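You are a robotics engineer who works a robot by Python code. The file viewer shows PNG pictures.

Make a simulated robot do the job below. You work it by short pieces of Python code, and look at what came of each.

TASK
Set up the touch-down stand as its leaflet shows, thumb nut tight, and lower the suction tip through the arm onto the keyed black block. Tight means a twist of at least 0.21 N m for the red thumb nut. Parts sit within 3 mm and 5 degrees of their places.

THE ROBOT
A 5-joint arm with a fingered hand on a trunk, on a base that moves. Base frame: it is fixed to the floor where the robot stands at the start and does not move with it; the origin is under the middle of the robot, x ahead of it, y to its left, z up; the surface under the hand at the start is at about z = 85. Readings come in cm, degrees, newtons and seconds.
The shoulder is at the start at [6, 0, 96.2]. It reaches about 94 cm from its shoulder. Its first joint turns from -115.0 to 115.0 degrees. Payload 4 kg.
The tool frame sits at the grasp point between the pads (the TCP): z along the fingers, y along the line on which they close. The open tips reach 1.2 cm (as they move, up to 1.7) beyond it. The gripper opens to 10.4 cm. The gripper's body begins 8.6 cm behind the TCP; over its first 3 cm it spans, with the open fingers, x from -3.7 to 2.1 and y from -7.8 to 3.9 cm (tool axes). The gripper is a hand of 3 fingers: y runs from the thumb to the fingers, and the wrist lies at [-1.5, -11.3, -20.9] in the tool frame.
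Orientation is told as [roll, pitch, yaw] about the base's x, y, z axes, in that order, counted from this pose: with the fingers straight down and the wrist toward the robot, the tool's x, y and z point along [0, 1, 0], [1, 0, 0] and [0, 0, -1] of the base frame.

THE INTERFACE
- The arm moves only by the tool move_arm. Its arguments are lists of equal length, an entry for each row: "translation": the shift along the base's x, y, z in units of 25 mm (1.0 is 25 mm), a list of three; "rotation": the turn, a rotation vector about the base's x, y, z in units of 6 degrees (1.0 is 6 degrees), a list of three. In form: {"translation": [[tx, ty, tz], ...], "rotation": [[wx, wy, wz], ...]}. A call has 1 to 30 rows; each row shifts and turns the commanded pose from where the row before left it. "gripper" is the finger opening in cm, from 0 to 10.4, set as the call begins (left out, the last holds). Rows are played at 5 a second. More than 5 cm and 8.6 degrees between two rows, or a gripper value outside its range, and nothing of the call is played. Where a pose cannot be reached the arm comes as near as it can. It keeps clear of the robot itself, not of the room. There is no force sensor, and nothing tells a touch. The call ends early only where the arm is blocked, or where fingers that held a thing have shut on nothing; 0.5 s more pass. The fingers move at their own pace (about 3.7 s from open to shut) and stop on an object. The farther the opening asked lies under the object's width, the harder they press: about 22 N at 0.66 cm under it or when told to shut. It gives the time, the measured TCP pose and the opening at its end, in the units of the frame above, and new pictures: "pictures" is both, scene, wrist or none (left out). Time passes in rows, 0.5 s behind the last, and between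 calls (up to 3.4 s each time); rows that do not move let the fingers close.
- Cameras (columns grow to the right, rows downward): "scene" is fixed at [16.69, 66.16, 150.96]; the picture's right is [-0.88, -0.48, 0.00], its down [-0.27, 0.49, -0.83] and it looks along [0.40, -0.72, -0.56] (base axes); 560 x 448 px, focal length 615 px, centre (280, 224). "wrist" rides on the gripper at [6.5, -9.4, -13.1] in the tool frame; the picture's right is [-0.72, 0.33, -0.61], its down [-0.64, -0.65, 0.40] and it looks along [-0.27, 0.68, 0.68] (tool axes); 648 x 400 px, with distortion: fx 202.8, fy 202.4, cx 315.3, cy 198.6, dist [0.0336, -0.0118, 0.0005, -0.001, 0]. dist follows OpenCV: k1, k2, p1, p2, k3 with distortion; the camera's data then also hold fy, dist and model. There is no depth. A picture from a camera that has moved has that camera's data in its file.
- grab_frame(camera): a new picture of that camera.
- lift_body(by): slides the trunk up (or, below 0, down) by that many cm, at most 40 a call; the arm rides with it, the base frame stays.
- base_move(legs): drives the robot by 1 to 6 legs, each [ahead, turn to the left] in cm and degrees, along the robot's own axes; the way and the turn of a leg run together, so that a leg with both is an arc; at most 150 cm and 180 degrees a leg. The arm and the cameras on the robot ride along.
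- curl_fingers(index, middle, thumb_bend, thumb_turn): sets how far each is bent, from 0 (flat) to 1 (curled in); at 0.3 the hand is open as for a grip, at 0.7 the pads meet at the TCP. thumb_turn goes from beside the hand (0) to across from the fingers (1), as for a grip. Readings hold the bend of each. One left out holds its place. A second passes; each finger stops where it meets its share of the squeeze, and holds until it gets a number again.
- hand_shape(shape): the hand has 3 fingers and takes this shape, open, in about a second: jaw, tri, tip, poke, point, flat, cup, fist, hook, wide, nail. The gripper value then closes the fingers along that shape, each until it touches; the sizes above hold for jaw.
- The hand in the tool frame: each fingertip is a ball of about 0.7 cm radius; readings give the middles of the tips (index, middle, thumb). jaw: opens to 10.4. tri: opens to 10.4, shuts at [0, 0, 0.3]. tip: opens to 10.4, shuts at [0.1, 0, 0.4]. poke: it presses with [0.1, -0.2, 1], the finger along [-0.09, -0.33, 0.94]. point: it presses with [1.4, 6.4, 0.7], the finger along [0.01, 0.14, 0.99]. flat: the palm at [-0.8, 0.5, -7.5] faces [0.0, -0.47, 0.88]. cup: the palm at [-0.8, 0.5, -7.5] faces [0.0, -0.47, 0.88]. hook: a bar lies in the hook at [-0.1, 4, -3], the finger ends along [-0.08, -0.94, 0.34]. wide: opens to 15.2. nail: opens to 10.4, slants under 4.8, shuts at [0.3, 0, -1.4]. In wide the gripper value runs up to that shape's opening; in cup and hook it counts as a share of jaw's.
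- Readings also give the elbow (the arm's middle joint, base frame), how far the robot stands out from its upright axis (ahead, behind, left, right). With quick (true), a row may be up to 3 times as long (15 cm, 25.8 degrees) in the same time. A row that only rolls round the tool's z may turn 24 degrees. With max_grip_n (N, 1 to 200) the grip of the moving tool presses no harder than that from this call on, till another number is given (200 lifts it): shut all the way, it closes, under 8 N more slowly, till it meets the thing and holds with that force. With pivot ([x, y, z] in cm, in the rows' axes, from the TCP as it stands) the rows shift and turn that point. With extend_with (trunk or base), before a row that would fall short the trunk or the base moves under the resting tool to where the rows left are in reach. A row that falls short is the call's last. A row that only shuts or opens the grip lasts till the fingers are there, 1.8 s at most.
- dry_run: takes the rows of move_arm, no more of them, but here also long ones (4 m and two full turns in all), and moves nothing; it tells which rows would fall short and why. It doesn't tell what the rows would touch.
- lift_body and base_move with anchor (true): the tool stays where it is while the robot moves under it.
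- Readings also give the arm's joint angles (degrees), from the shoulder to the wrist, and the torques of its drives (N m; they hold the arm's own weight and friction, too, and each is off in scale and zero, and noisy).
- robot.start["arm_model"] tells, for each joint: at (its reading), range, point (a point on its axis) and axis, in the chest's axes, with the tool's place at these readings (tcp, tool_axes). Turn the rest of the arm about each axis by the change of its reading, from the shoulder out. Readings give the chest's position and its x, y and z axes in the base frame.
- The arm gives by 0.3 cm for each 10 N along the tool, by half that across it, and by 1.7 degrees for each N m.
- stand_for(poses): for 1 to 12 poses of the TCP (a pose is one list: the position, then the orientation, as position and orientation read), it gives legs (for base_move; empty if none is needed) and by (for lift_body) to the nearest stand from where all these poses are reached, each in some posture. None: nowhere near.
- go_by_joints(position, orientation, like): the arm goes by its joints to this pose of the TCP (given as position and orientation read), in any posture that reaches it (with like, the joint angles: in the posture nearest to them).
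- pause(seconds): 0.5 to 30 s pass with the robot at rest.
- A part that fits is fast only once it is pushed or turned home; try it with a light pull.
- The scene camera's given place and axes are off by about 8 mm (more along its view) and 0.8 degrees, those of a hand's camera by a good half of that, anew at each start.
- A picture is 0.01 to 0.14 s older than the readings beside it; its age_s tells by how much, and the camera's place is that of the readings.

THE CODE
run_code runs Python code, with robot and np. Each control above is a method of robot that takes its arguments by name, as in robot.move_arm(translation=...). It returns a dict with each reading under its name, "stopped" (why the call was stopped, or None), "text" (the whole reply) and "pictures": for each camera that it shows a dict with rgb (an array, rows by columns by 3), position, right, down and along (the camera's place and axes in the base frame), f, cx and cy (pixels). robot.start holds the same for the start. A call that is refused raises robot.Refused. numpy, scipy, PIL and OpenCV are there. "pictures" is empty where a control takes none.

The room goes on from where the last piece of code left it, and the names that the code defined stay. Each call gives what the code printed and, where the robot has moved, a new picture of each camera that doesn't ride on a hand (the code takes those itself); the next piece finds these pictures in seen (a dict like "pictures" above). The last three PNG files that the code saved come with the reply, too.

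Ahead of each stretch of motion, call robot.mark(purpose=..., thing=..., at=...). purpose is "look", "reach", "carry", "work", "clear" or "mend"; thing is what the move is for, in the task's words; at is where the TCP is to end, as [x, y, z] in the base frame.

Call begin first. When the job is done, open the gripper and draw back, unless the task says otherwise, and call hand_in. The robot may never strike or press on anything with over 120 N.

Request:
begin()

```text
The code runs in /workdir/runs/start0.
time: 0.0
position: [68.3, 1.66, 120.16]
orientation: [0.1, 0.1, 0.1]
grip_width: 10.36
shape: jaw
bend: [0.3, 0.3, 0.3, 0.97]
fingertips: [[0.58, 5.83, 0.3], [-1.09, 5.87, 0.4], [-0.06, -5.88, 0.19]]
joint angles: [-0.1, 28.9, 0.0, 38.5, 0.0, 75.6, 0.1]
joint torques: [-1.13, -12.93, 0.97, -6.15, 0.06, -0.44, 0.3]
elbow: [25.86, -0.07, 123.85]
trunk travel left (down, up): [-47.5, 51.5]
robot x, y, heading: [0.3, 0.05, 0.3]
stands out: [75.9, 28.6, 32.6, 32.6]
chest position: [0.07, 0.12, 96.18]
chest axes: [[1.0, 0.0, 0.0], [0.0, 1.0, -0.0001], [0.0, 0.0001, 1.0]]
at 0 s; pictures: scene
```

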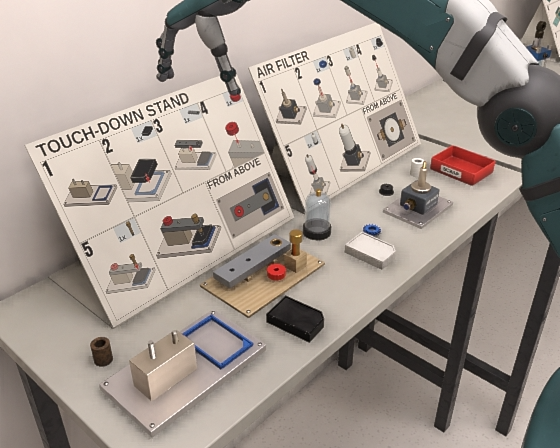

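```python
from PIL import Image
import cv2, json
print({k:v for k,v in robot.start.items() if k not in('pictures',)})
s=robot.grab_frame(camera='scene'); w=robot.grab_frame(camera='wrist')
print(s.keys())
S=s['pictures']['scene']; W=w['pictures']['wrist']
for P in (S,W): print({k:v for k,v in P.items() if k!='rgb'})
Image.fromarray(S['rgb']).resize((1680,1344),Image.LANCZOS).save('s.png')
Image.fromarray(W['rgb']).resize((1620,1000),Image.LANCZOS).save('w.png')
```

```text
{'stopped': None, 'text': 'time: 0.0\nposition: [68.3, 1.66, 120.16]\norientation: [0.1, 0.1, 0.1]\ngrip_width: 10.36\nshape: jaw\nbend: [0.3, 0.3, 0.3, 0.97]\nfingertips: [[0.58, 5.83, 0.3], [-1.09, 5.87, 0.4], [-0.06, -5.88, 0.19]]\njoint angles: [-0.1, 28.9, 0.0, 38.5, 0.0, 75.6, 0.1]\njoint torques: [-1.13, -12.93, 0.97, -6.15, 0.06, -0.44, 0.3]\nelbow: [25.86, -0.07, 123.85]\ntrunk travel left (down, up): [-47.5, 51.5]\nrobot x, y, heading: [0.3, 0.05, 0.3]\nstands out: [75.9, 28.6, 32.6, 32.6]\nchest position: [0.07, 0.12, 96.18]\nchest axes: [[1.0, 0.0, 0.0], [0.0, 1.0, -0.0001], [0.0, 0.0001, 1.0]]', 'time': 0.0, 'position': [68.3, 1.66, 120.16], 'orientation': [0.1, 0.1, 0.1], 'grip_width': 10.36, 'shape': 'jaw', 'bend': [0.3, 0.3, 0.3, 0.97], 'fingertips': [[0.58, 5.83, 0.3], [-1.09, 5.87, 0.4], [-0.06, -5.88, 0.19]], 'joint angles': [-0.1, 28.9, 0.0, 38.5, 0.0, 75.6, 0.1], 'joint torques': [-1.13, -12.93, 0.97, -6.15, 0.06, -0.44, 0.3], 'elbow': [25.86, -0.07, 123.85], 'trunk travel left (down, up)': [-47.5, 51.5], 'robot x, y, heading': [0.3, 0.05, 0.3], 'stands out': [75.9, 28.6, 32.6, 32.6], 'chest position': [0.07, 0.12, 96.18], 'chest axes': [[1.0, 0.0, 0.0], [0.0, 1.0, -0.0001], [0.0, 0.0001, 1.0]], 'arm_model': {'at': [-0.12, 28.89, 0.0, 38.53, 0.0, 75.58, 0.1], 'range': [[-112.0, 112.0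], [-18.0, 155.0], [0.0, 0.0], [2.0, 147.0], [0.0, 0.0], [-115.0, 115.0], [-172.0, 172.0]], 'point': [[6.0, -0.01, -9.99], [6.0, -0.01, 0.01], [10.91, 0.0, 8.92], [25.66, 0.03, 27.92], [34.71, 0.05, 35.72], [56.97, 0.1, 44.98], [61.18, 0.11, 39.39]], 'axis': [[0.0, 0.0001, -1.0], [-0.0022, 1.0, 0.0001], [0.0, 0.0, 0.0], [-0.0022, 1.0, 0.0001], [0.0, 0.0, 0.0], [-0.0022, 1.0, 0.0001], [0.6019, 0.0014, -0.7986]], 'slides': [False, False, False, False, False, False, False], 'tcp': [68.32, 1.64, 24.06], 'tool_axes': [[-0.0007, 1.0, 0.0011], [1.0, 0.0007, 0.0001], [0.0001, 0.0011, -1.0]]}}
dict_keys(['stopped', 'text', 'taken', 'pictures'])
{'position': array([ 16.69,  66.16, 150.96]), 'right': array([-0.8756, -0.483 ,  0.    ]), 'down': array([-0.2715,  0.4922, -0.827 ]), 'along': array([ 0.3995, -0.7241, -0.5622]), 'f': 615.4, 'cx': 280.0, 'cy': 224.0, 'age_s': 0.09}
{'position': array([ 58.85,   8.09, 133.35]), 'right': array([ 0.3269, -0.7199,  0.6122]), 'down': array([-0.6524, -0.6406, -0.405 ]), 'along': array([ 0.6838, -0.267 , -0.679 ]), 'f': 202.8, 'cx': 315.3, 'cy': 198.6, 'fy': 202.4, 'dist': array([ 0.0336, -0.0118,  0.0005, -0.001 ,  0.    ]), 'model': 'radial', 'age_s': 0.018}
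at 0 s; pictures: s.png, w.png
```

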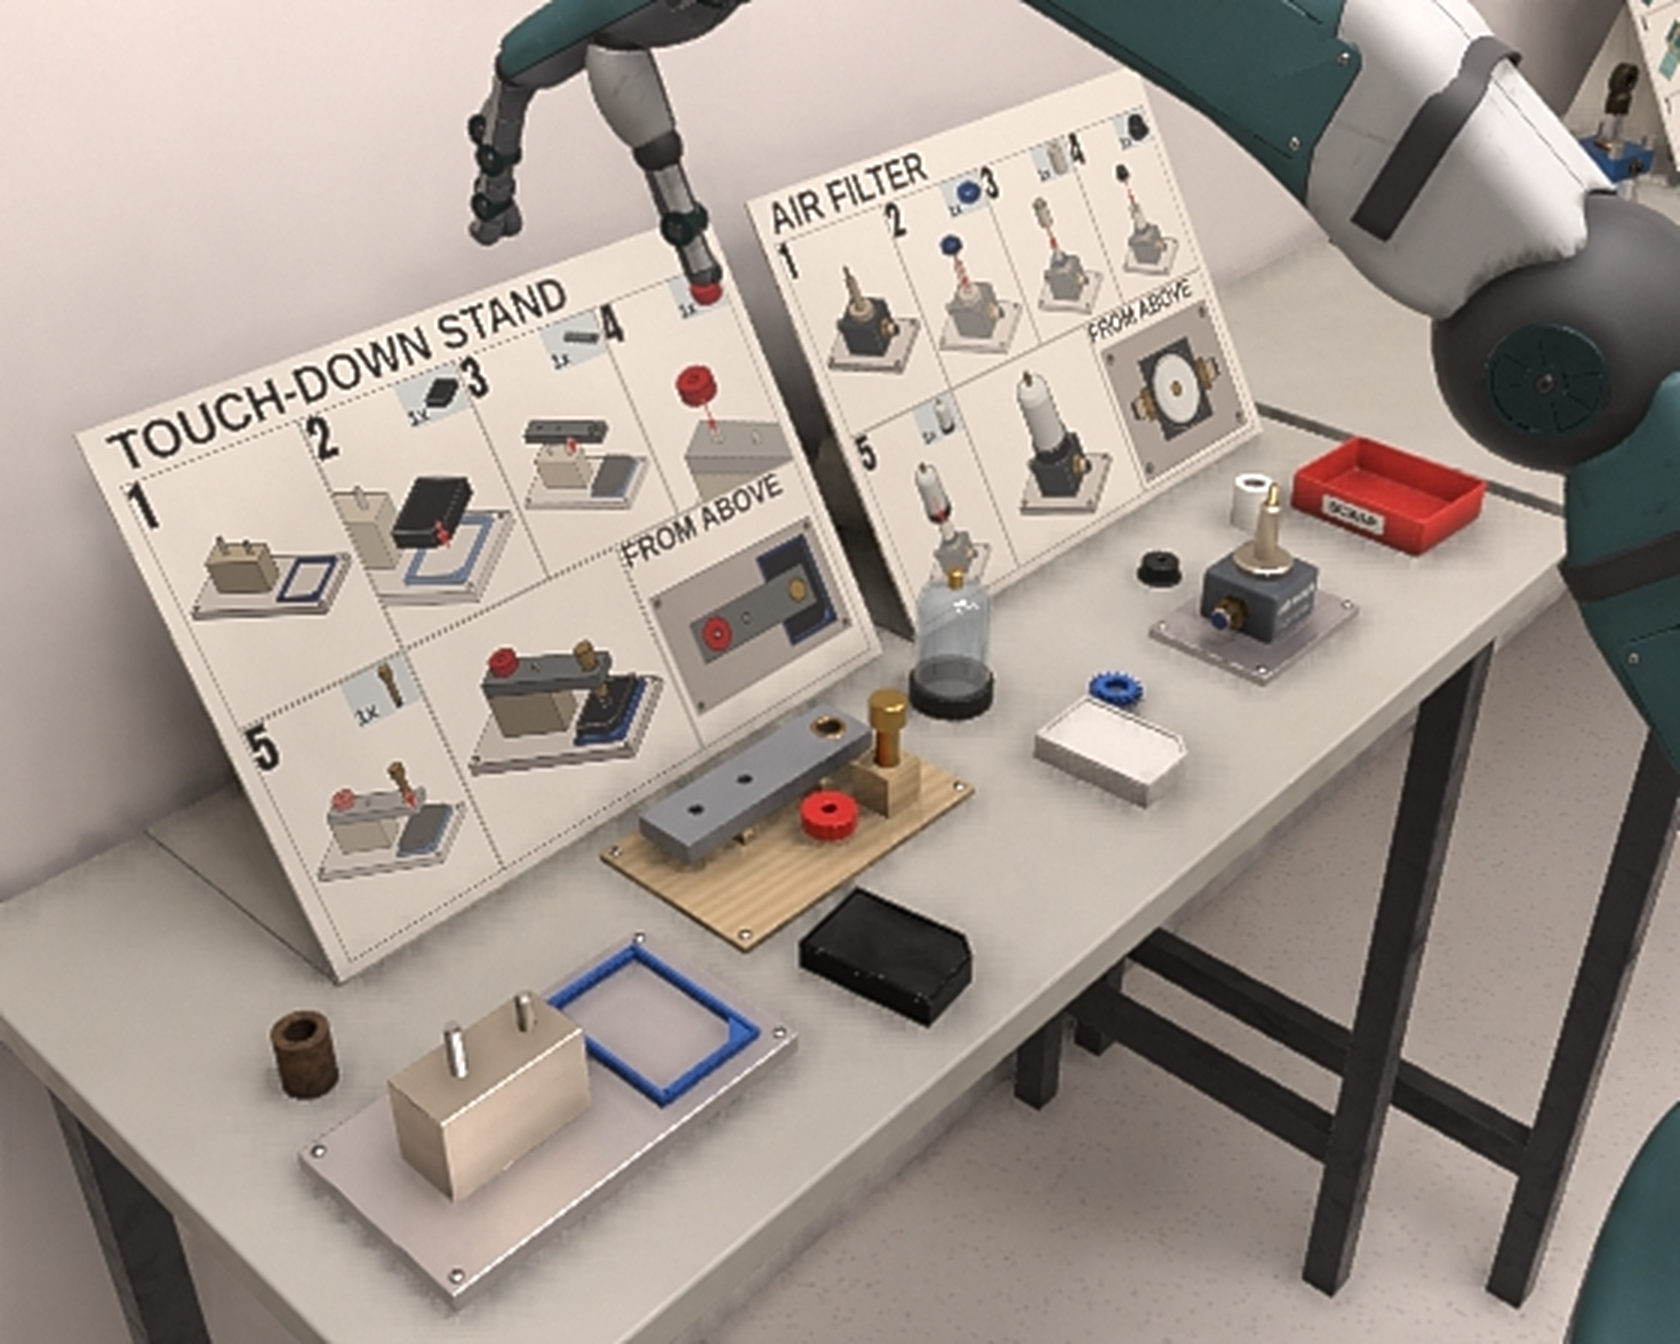

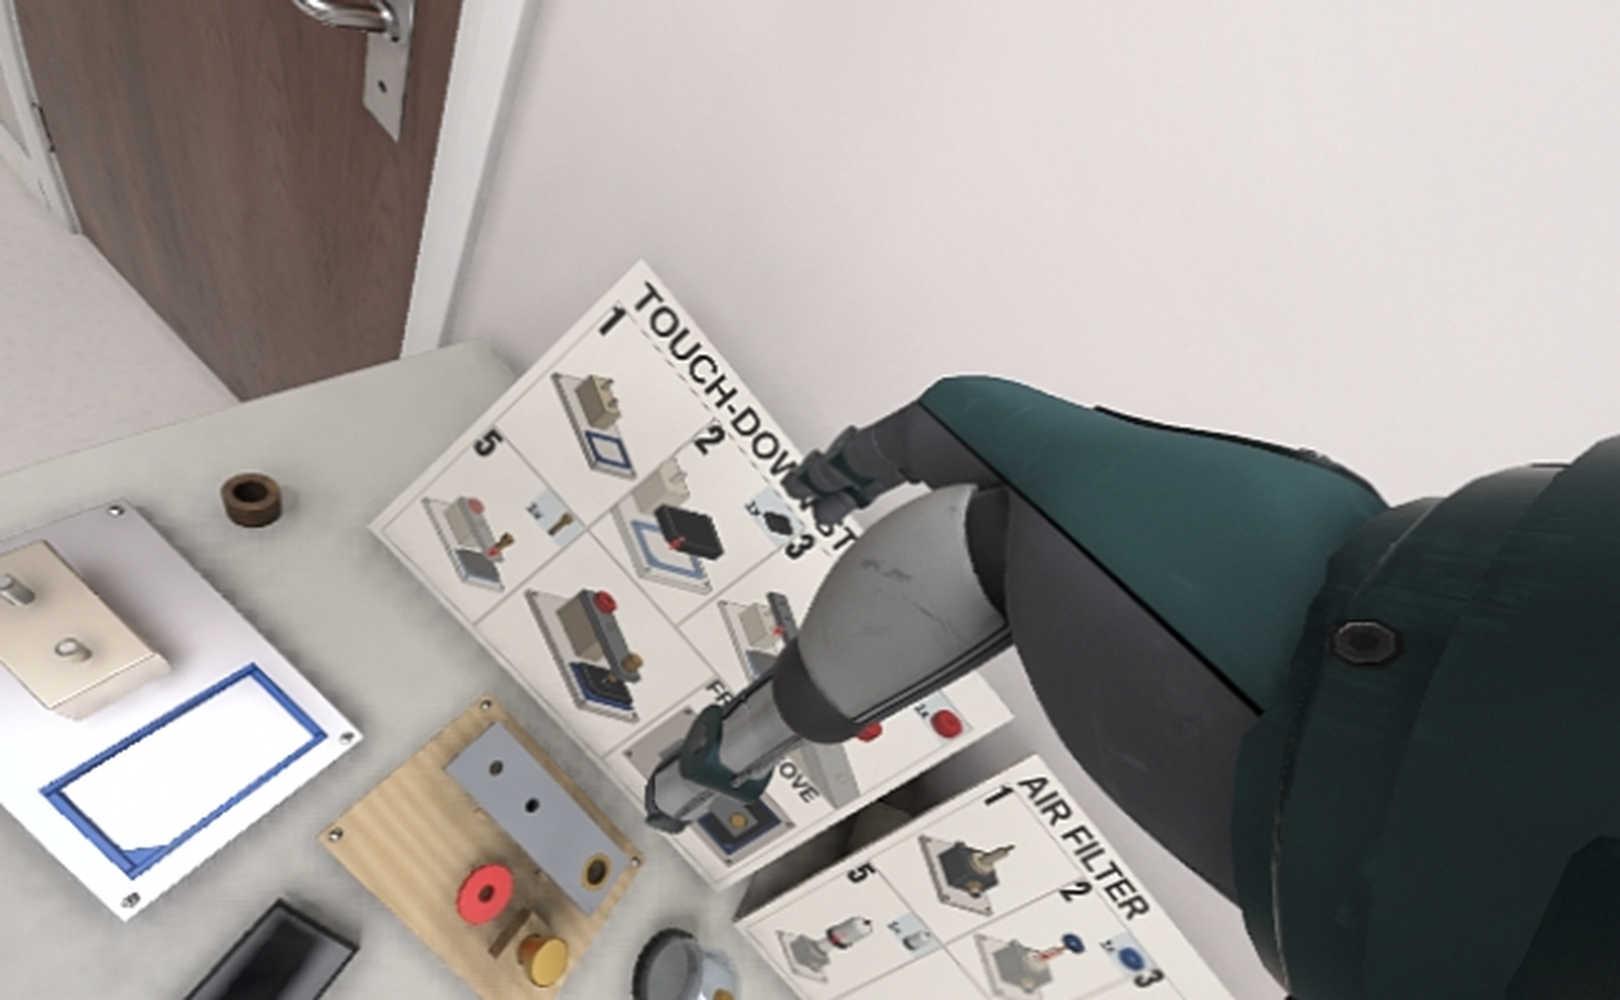

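```python
def avg(cam,n=6):
    fr=[robot.grab_frame(camera=cam)['pictures'][cam] for i in range(n)]
    P=dict(fr[-1]); P['rgb']=np.clip(np.mean([f['rgb'].astype(float) for f in fr],0)+.5,0,255).astype(np.uint8); return P
S0=avg('scene'); W0=avg('wrist')
from PIL import ImageDraw
def crop(P,box,k,name,grid=10,pts=None,gamma=1):
    x0,y0,x1,y1=box
    a=P['rgb']
    if gamma!=1: a=(255*(a/255.)**gamma).astype(np.uint8)
    im=Image.fromarray(a).crop(box).resize(((x1-x0)*k,(y1-y0)*k),Image.BICUBIC)
    d=ImageDraw.Draw(im)
    if grid:
        for x in range((x0//grid+1)*grid,x1,grid):
            X=(x-x0+.5)*k; d.line([X,0,X,8],fill=(0,255,0)); d.text((X+2,8),str(x),fill=(0,160,0))
        for y in range((y0//grid+1)*grid,y1,grid):
            Y=(y-y0+.5)*k; d.line([0,Y,8,Y],fill=(0,255,0)); d.text((10,Y-4),str(y),fill=(0,160,0))
    if pts is not None:
        for p in pts:
            X=(p[0]-x0+.5)*k;Y=(p[1]-y0+.5)*k
            d.line([X-4,Y,X+4,Y],fill=(255,0,255)); d.line([X,Y-4,X,Y+4],fill=(255,0,255))
    im.save(name)
crop(S0,(20,70,300,330),5,'a.png',0)
crop(S0,(190,215,340,350),9,'b.png')
crop(S0,(85,295,275,445),8,'c.png')
```

```text
at 0 s; pictures: a.png, b.png, c.png
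```

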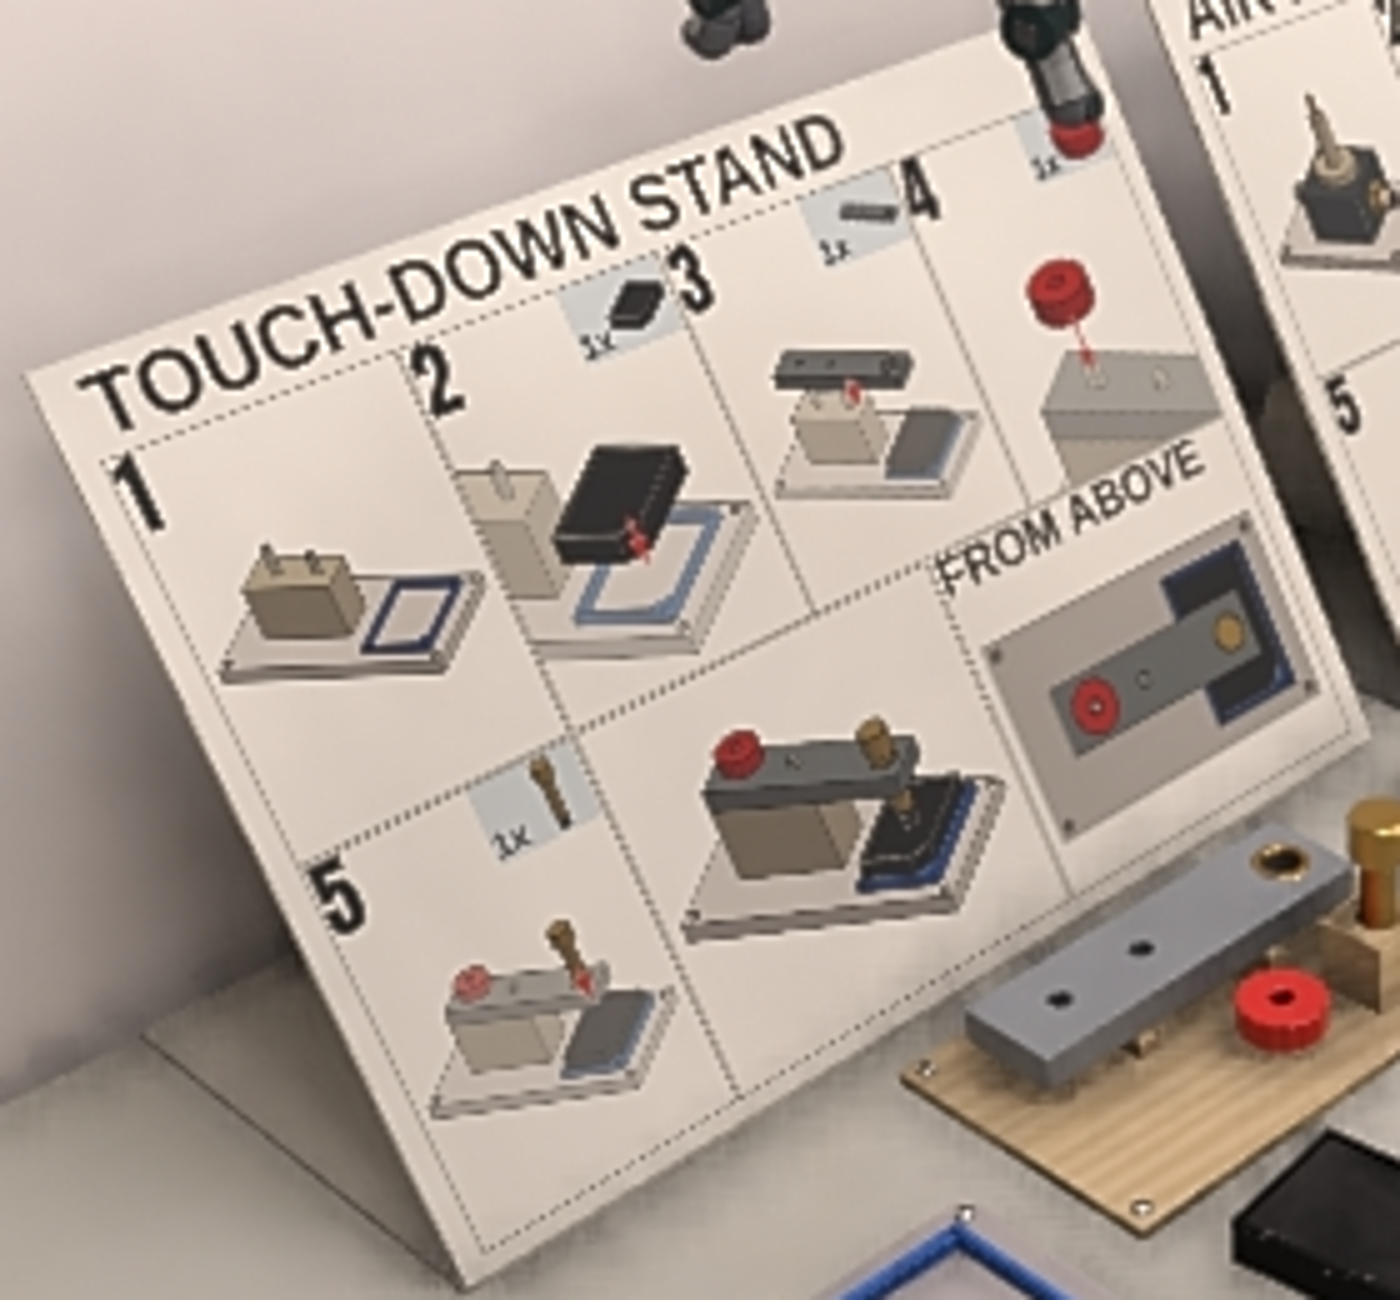

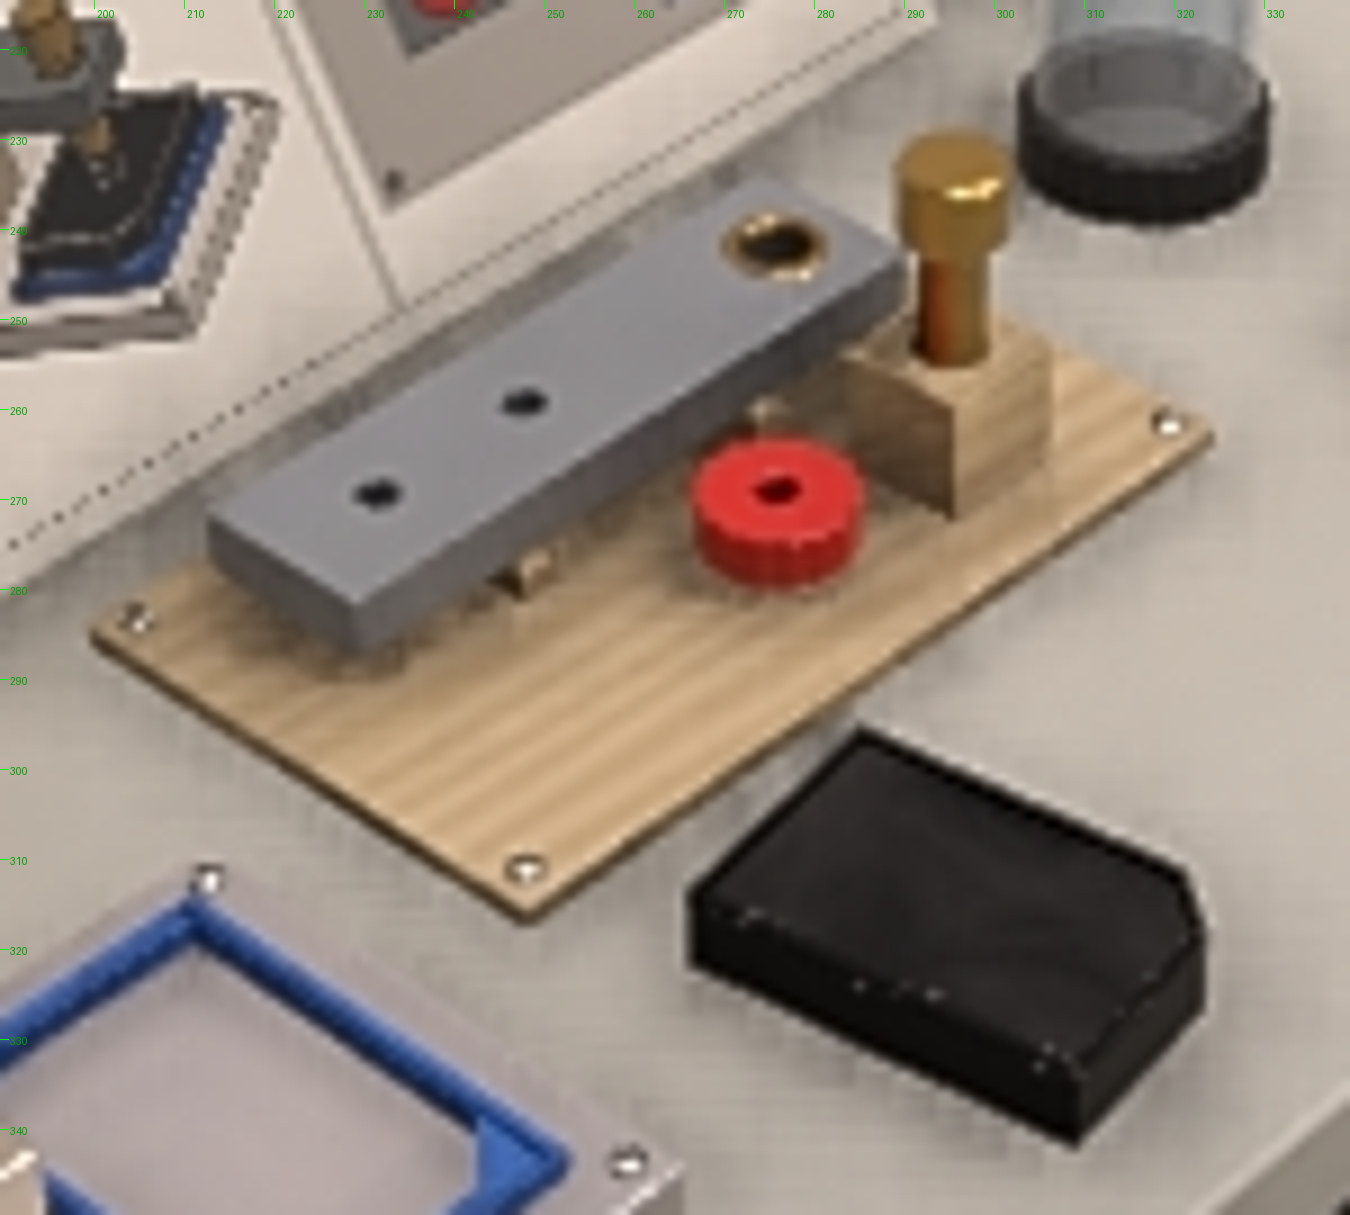

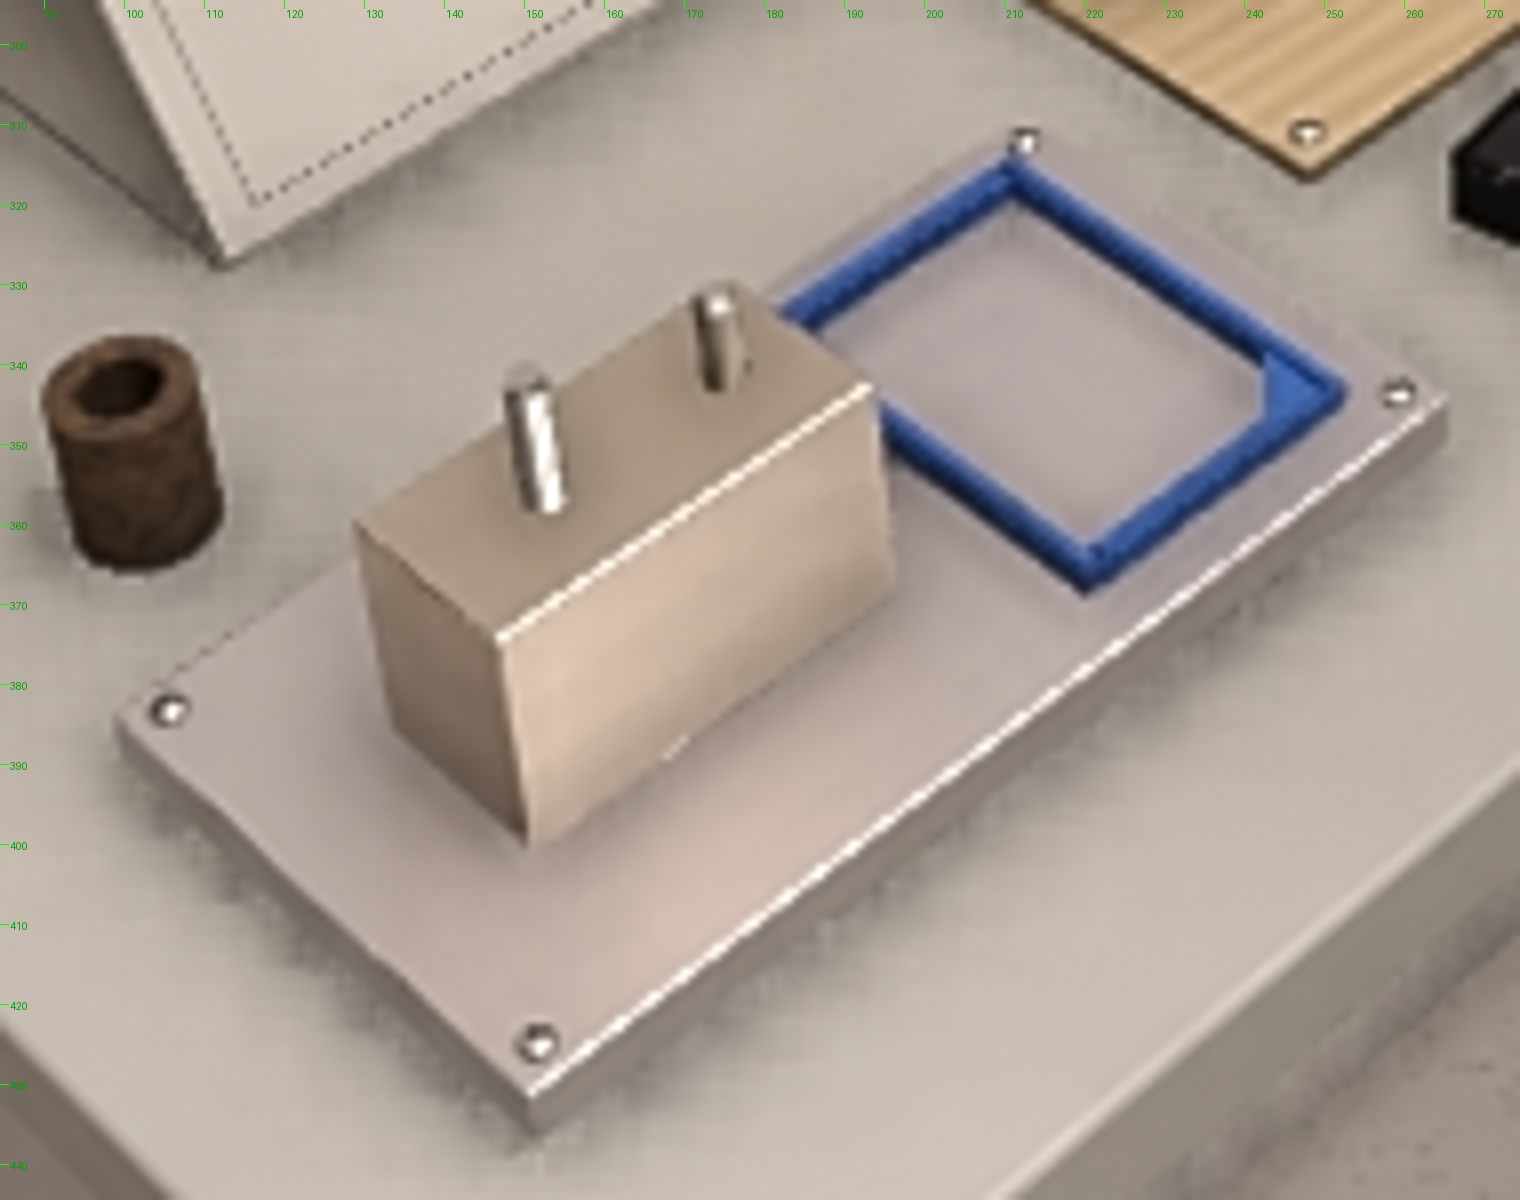

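```python
crop(W0,(0,180,160,400),7,'a.png')
crop(W0,(110,265,280,400),9,'b.png')
def ray(P,uv):
    u,v=uv
    if 'dist' in P:
        K=np.array([[P['f'],0,P['cx']],[0,P['fy'],P['cy']],[0,0,1]])
        x,y=cv2.undistortPointsIter(np.array([[[u,v]]],float),K,P['dist'],None,None,(3,100,1e-9))[0,0]
    else: x,y=(u-P['cx'])/P['f'],(v-P['cy'])/P['f']
    d=x*P['right']+y*P['down']+P['along']; return P['position'],d/np.linalg.norm(d)
def onz(P,uv,z):
    o,d=ray(P,uv); return o+d*(z-o[2])/d[2]
def proj(P,X):
    X=np.atleast_2d(X)-P['position']
    x=X@P['right']/(X@P['along']); y=X@P['down']/(X@P['along'])
    if 'dist' in P:
        k1,k2,p1,p2,k3=P['dist']; r2=x*x+y*y; g=1+k1*r2+k2*r2*r2
        x,y=x*g+2*p1*x*y+p2*(r2+2*x*x), y*g+p1*(r2+2*y*y)+2*p2*x*y
    return np.c_[P['cx']+P['f']*x,P['cy']+P.get('fy',P['f'])*y]
np.set_printoptions(precision=2,suppress=True,linewidth=150)
for n,uv,z in [('sA',(105.5,383),86),('sB',(151.5,424.7),86),('sC',(259.3,343.5),86),('sD',(212.5,312),86),('wA',(204.5,283),85.4),('wB',(248,311),85.4),('wC',(319.3,261.5),85.4),('blk',(266,322),85),('blk',(309,342),85),('blk',(323.5,326.5),85),('nut',(276,269),86.8),('leaf',(112,328),85),('leaf',(294,218),85)]:
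    print(n,onz(S0,uv,z))
```

```text
sA [65.05 27.65 86.  ]
sB [55.25 30.03 86.  ]
sC [50.5  11.13 86.  ]
sD [60.29  8.81 86.  ]
wA [65.84  3.04 85.4 ]
wB [55.95  5.4  85.4 ]
wC [ 51.69 -11.42  85.4 ]
blk [52.45  5.82 85.  ]
blk [44.71  6.45 85.  ]
blk [44.24  2.43 85.  ]
nut [56.4  -4.42 86.8 ]
leaf [72.38 18.33 85.  ]
leaf [ 62.19 -21.91  85.  ]
at 0 s; pictures: a.png, b.png
```

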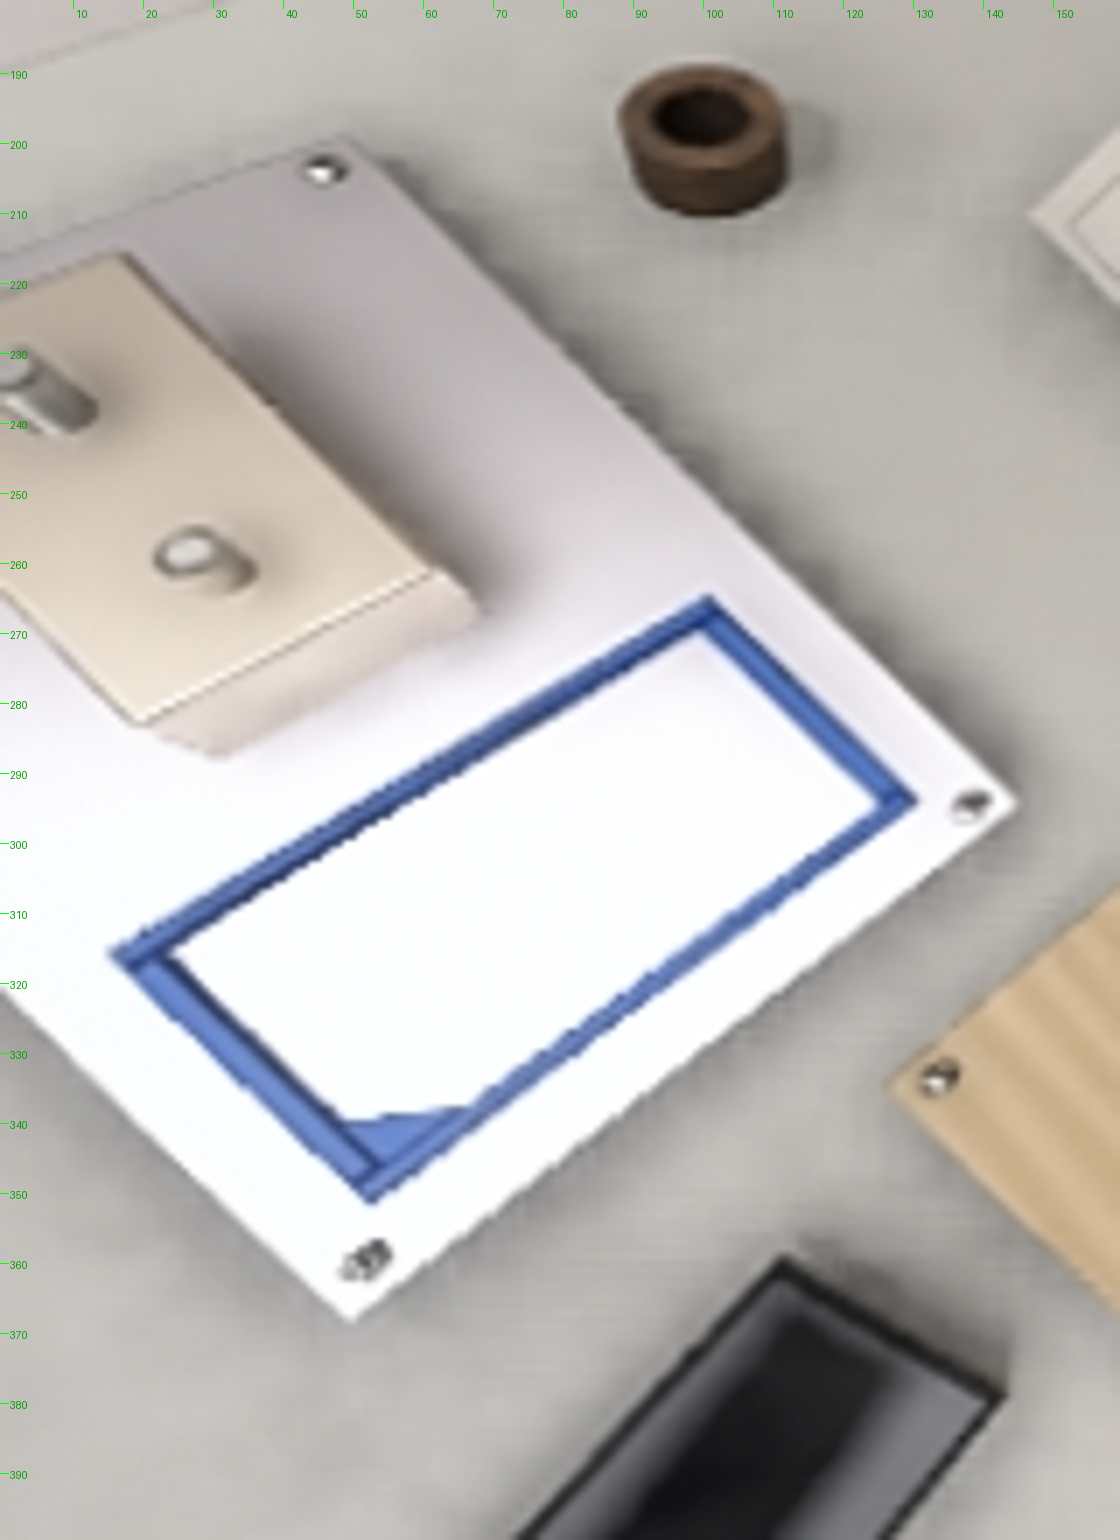

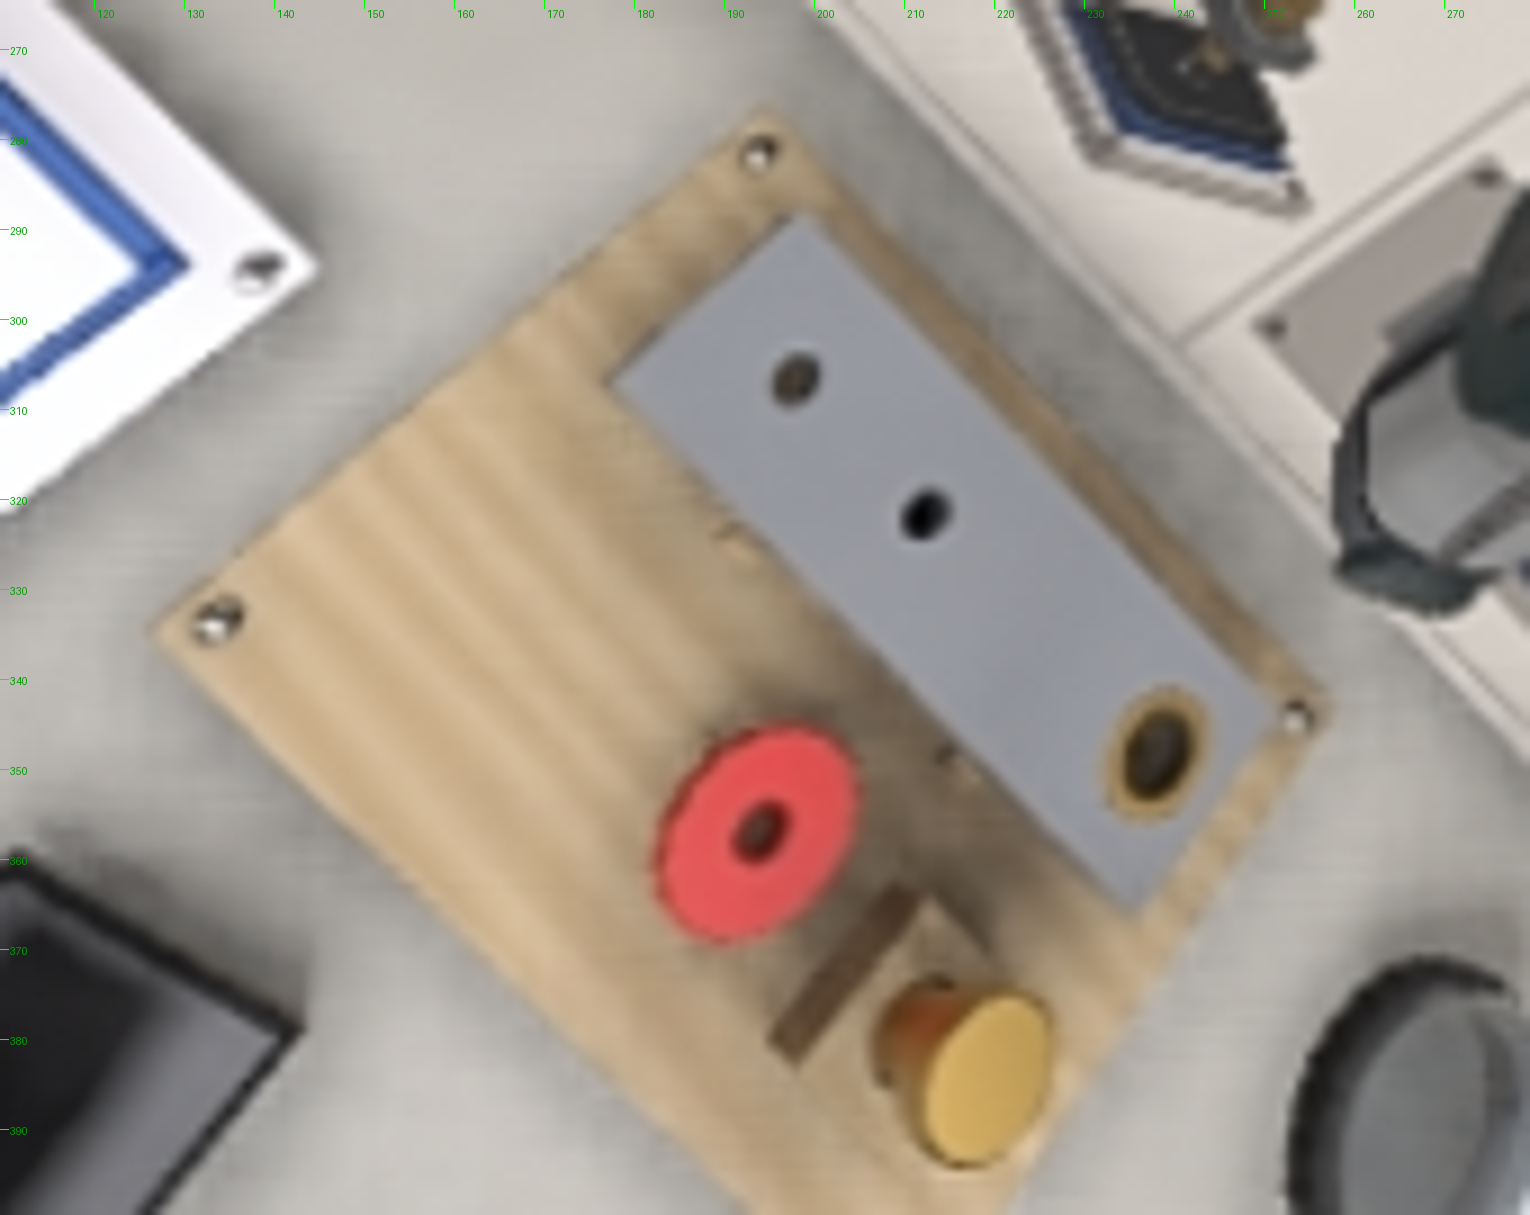

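```python
def c2p(X,Y,box,k): return (X/k+box[0]-.5,Y/k+box[1]-.5)
sb=lambda X,Y:c2p(X,Y,(190,215),9); sc=lambda X,Y:c2p(X,Y,(85,295),8)
wa=lambda X,Y:c2p(X,Y,(0,180),7); wb=lambda X,Y:c2p(X,Y,(110,265),9)
oS={'sA':sc(169,709),'sB':sc(537,1043),'sC':sc(1399,393),'sD':sc(1024,141),'wA':sb(135,617),'wB':sb(526,869),'wC':sb(1168,423),
'h1':sb(377,494),'h2':sb(524,403),'h3':sb(776,245),'nut':sb(777,490),'tip':sb(953,167),'stud':sc(527,379),'pin':sc(714,299),
'pA':sc(355,522),'pB':sc(500,638),'pC':sc(872,384),'bA':sb(862,724),'bB':sb(688,895)}
oW={'sA':wa(324,170),'sC':wa(366,1260),'sD':wa(970,806),'wA':wb(759,153),'wB':wb(218,620),'wD':wb(1297,716),'h1':wb(796,379),'h2':wb(926,514),'h3':wb(1158,754),'nut':wb(762,832),'tip':wb(988,1078),'pin':wa(187,550),'stud':wa(12,370),'pA':wa(124,252),'pC':wa(137,724),'pD':wa(437,568),'bA':wa(1008,1395),'bB':wa(782,1255)}
def tri(obs):
    A=np.zeros((3,3));b=np.zeros(3);R=[]
    for P,uv in obs:
        o,d=ray(P,uv);M=np.eye(3)-np.outer(d,d);A+=M;b+=M@o;R.append((o,M))
    X=np.linalg.solve(A,b);return X,[np.linalg.norm(M@(X-o)) for o,M in R]
for k in oS:
    if k in oW: 
        X,e=tri([(S0,oS[k]),(W0,oW[k])]);print(k,X,round(e[0],2))
print('table edge',[onz(S0,uv,85) for uv in [(195,440),(275,385),(400,285),(520,185),(0,340),(100,440)]])
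print('legs',[onz(S0,uv,0) for uv in [(442,430),(503,434),(345,368),(366,350)]])
print('leaflet top',tri([(S0,(26,144.5)),(W0,(256.5,104))]), tri([(S0,(112.5,327.5)),(W0,(146.5,210))]),tri([(S0,(249,67)),(W0,(413,302))]))
print(robot.dry_run(translation=[[-2,0,-2]]*3,rotation=[[0,0,1]]*3)['text'])
print(robot.dry_run(translation=[[-2,0,-2]]*3,rotation=[[0,0,0]]*3)['text'])
print(robot.stand_for(poses=[[56,13.5,88,0,0,-13.5]]))
```

```text
sA [65.79 28.11 86.34] 0.96
sC [51.51 11.52 85.64] 1.07
sD [61.41  9.2  85.81] 1.13
wA [66.97  3.45 85.31] 1.16
wB [57.13  5.65 84.93] 1.12
h1 [63.69  0.19 87.06] 1.19
h2 [62.86 -3.65 86.82] 1.2
h3 [ 61.38 -10.84  86.32] 1.2
nut [57.75 -4.49 85.96] 1.14
tip [56.36 -8.94 90.99] 1.1
stud [59.91 24.56 93.78] 1.0
pin [59.   21.03 92.91] 1.05
pA [62.3  26.49 91.1 ] 0.98
pC [56.77 19.88 90.92] 1.03
bA [53.28  0.3  85.66] 1.09
bB [53.78  5.77 85.82] 1.13
table edge [array([49.59, 28.66, 85.  ]), array([45.12, 16.06, 85.  ]), array([ 37.36, -12.63,  85.  ]), array([ 26.42, -55.94,  85.  ]), array([85.28, 28.36, 85.  ]), array([60.04, 34.43, 85.  ])]
legs [array([ 30.75, -57.35,   0.  ]), array([ 14.82, -64.55,   0.  ]), array([ 65.33, -65.67,   0.  ]), array([ 62.41, -76.4 ,   0.  ])]
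leaflet top (array([ 86.05,  15.3 , 112.11]), [np.float64(0.7316026982843259), np.float64(0.7316026982843509)]) (array([73.01, 18.87, 85.65]), [np.float64(1.045276971619405), np.float64(1.0452769716194263)]) (array([ 80.12, -33.46, 107.86]), [np.float64(1.356815809742198), np.float64(1.3568158097421792)])
would fall short: row 1, 2, 3 (row 1: the arm can't take that pose from this posture; short by 3.5 cm and 4.0 degrees; no clear posture reaches the last pose from here; it does with the tool turned by [-14.0, -27.0, 0.0] degrees about the base axes; with extend_with the robot looks for a place from which the rows are in reach)
fingertips at the last pose, as now bent (base frame): [[58.7, 4.0, 105.0], [59.3, 2.4, 104.9], [47.7, -0.2, 105.1]]
every row is in reach
fingertips at the last pose, as now bent (base frame): [[59.1, 2.3, 105.0], [59.2, 0.6, 104.9], [47.4, 1.6, 105.1]]
{'stopped': None, 'text': 'legs: [[0.0, 71.6], [23.72, 0.0], [0.0, -71.6]]\nby: 0.0', 'legs': [[0.0, 71.6], [23.72, 0.0], [0.0, -71.6]], 'by': 0.0, 'pictures': {}}
at 0 s; pictures: scene
```

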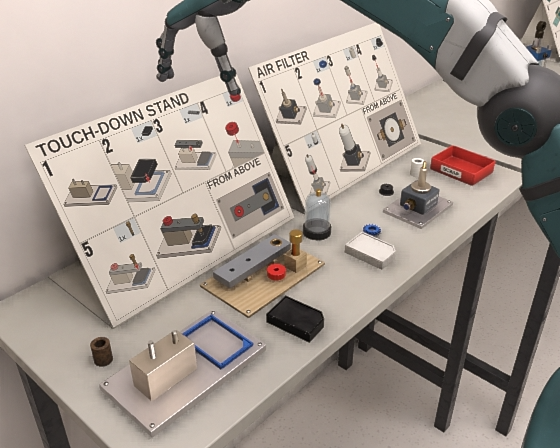

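```python
from scipy.spatial.transform import Rotation as Ro
R0=np.array([[0,1,0],[1,0,0],[0,0,-1.]]).T
def Rof(o): return Ro.from_euler('xyz',o,degrees=True).as_matrix()@R0
def tips(r): return np.array(r['position'])+np.array(r['fingertips'])@Rof(r['orientation']).T
r0=robot.start
print(proj(S0,tips(r0)),proj(W0,tips(r0)))
crop(S0,(145,20,255,110),12,'a.png',pts=proj(S0,tips(r0)),gamma=.7)
crop(W0,(240,150,400,350),6,'b.png',pts=proj(W0,tips(r0)),gamma=.6)
print(robot.stand_for(poses=[[58.5,19,93,0,0,-13.5]])['text'])
print(robot.stand_for(poses=[[58.5,19,93,0,0,-25]])['text'])
print(robot.stand_for(poses=[[58.5,19,93,0,0,-45]])['text'])
print(robot.stand_for(poses=[[58.5,19,93,0,0,80]])['text'])
print([onz(S0,(528,445),z) for z in (20,30,40,90,100)],[onz(S0,(559,370),z) for z in (20,30,40,90,100)])
R=Rof(r0['orientation']); print(R.T@(W0['position']-r0['position']), (R.T@np.c_[W0['right'],W0['down'],W0['along']]).T.round(4).tolist())
```

```text
[[142.14  72.67]
 [149.53  69.64]
 [213.91  85.33]] [[324.25 191.34]
 [334.79 201.62]
 [279.07 310.52]]
legs: [[0.0, -90.0], [-30.0, 0.0], [0.0, 90.0]]
by: 0.0
legs: None
by: None
legs: None
by: None
legs: None
by: None
[array([  8.94, -46.94,  20.  ]), array([  9.53, -38.3 ,  30.  ]), array([ 10.12, -29.66,  40.  ]), array([13.08, 13.52, 90.  ]), array([ 13.67,  22.15, 100.  ])] [array([  6.01, -76.53,  20.  ]), array([  6.82, -65.63,  30.  ]), array([  7.64, -54.73,  40.  ]), array([11.72, -0.26, 90.  ]), array([ 12.53,  10.64, 100.  ])]
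[  6.47  -9.46 -13.16] [[-0.7194, 0.3246, -0.614], [-0.6402, -0.6528, 0.405], [-0.2694, 0.6845, 0.6773]]
at 0 s; pictures: scene, a.png, b.png
```

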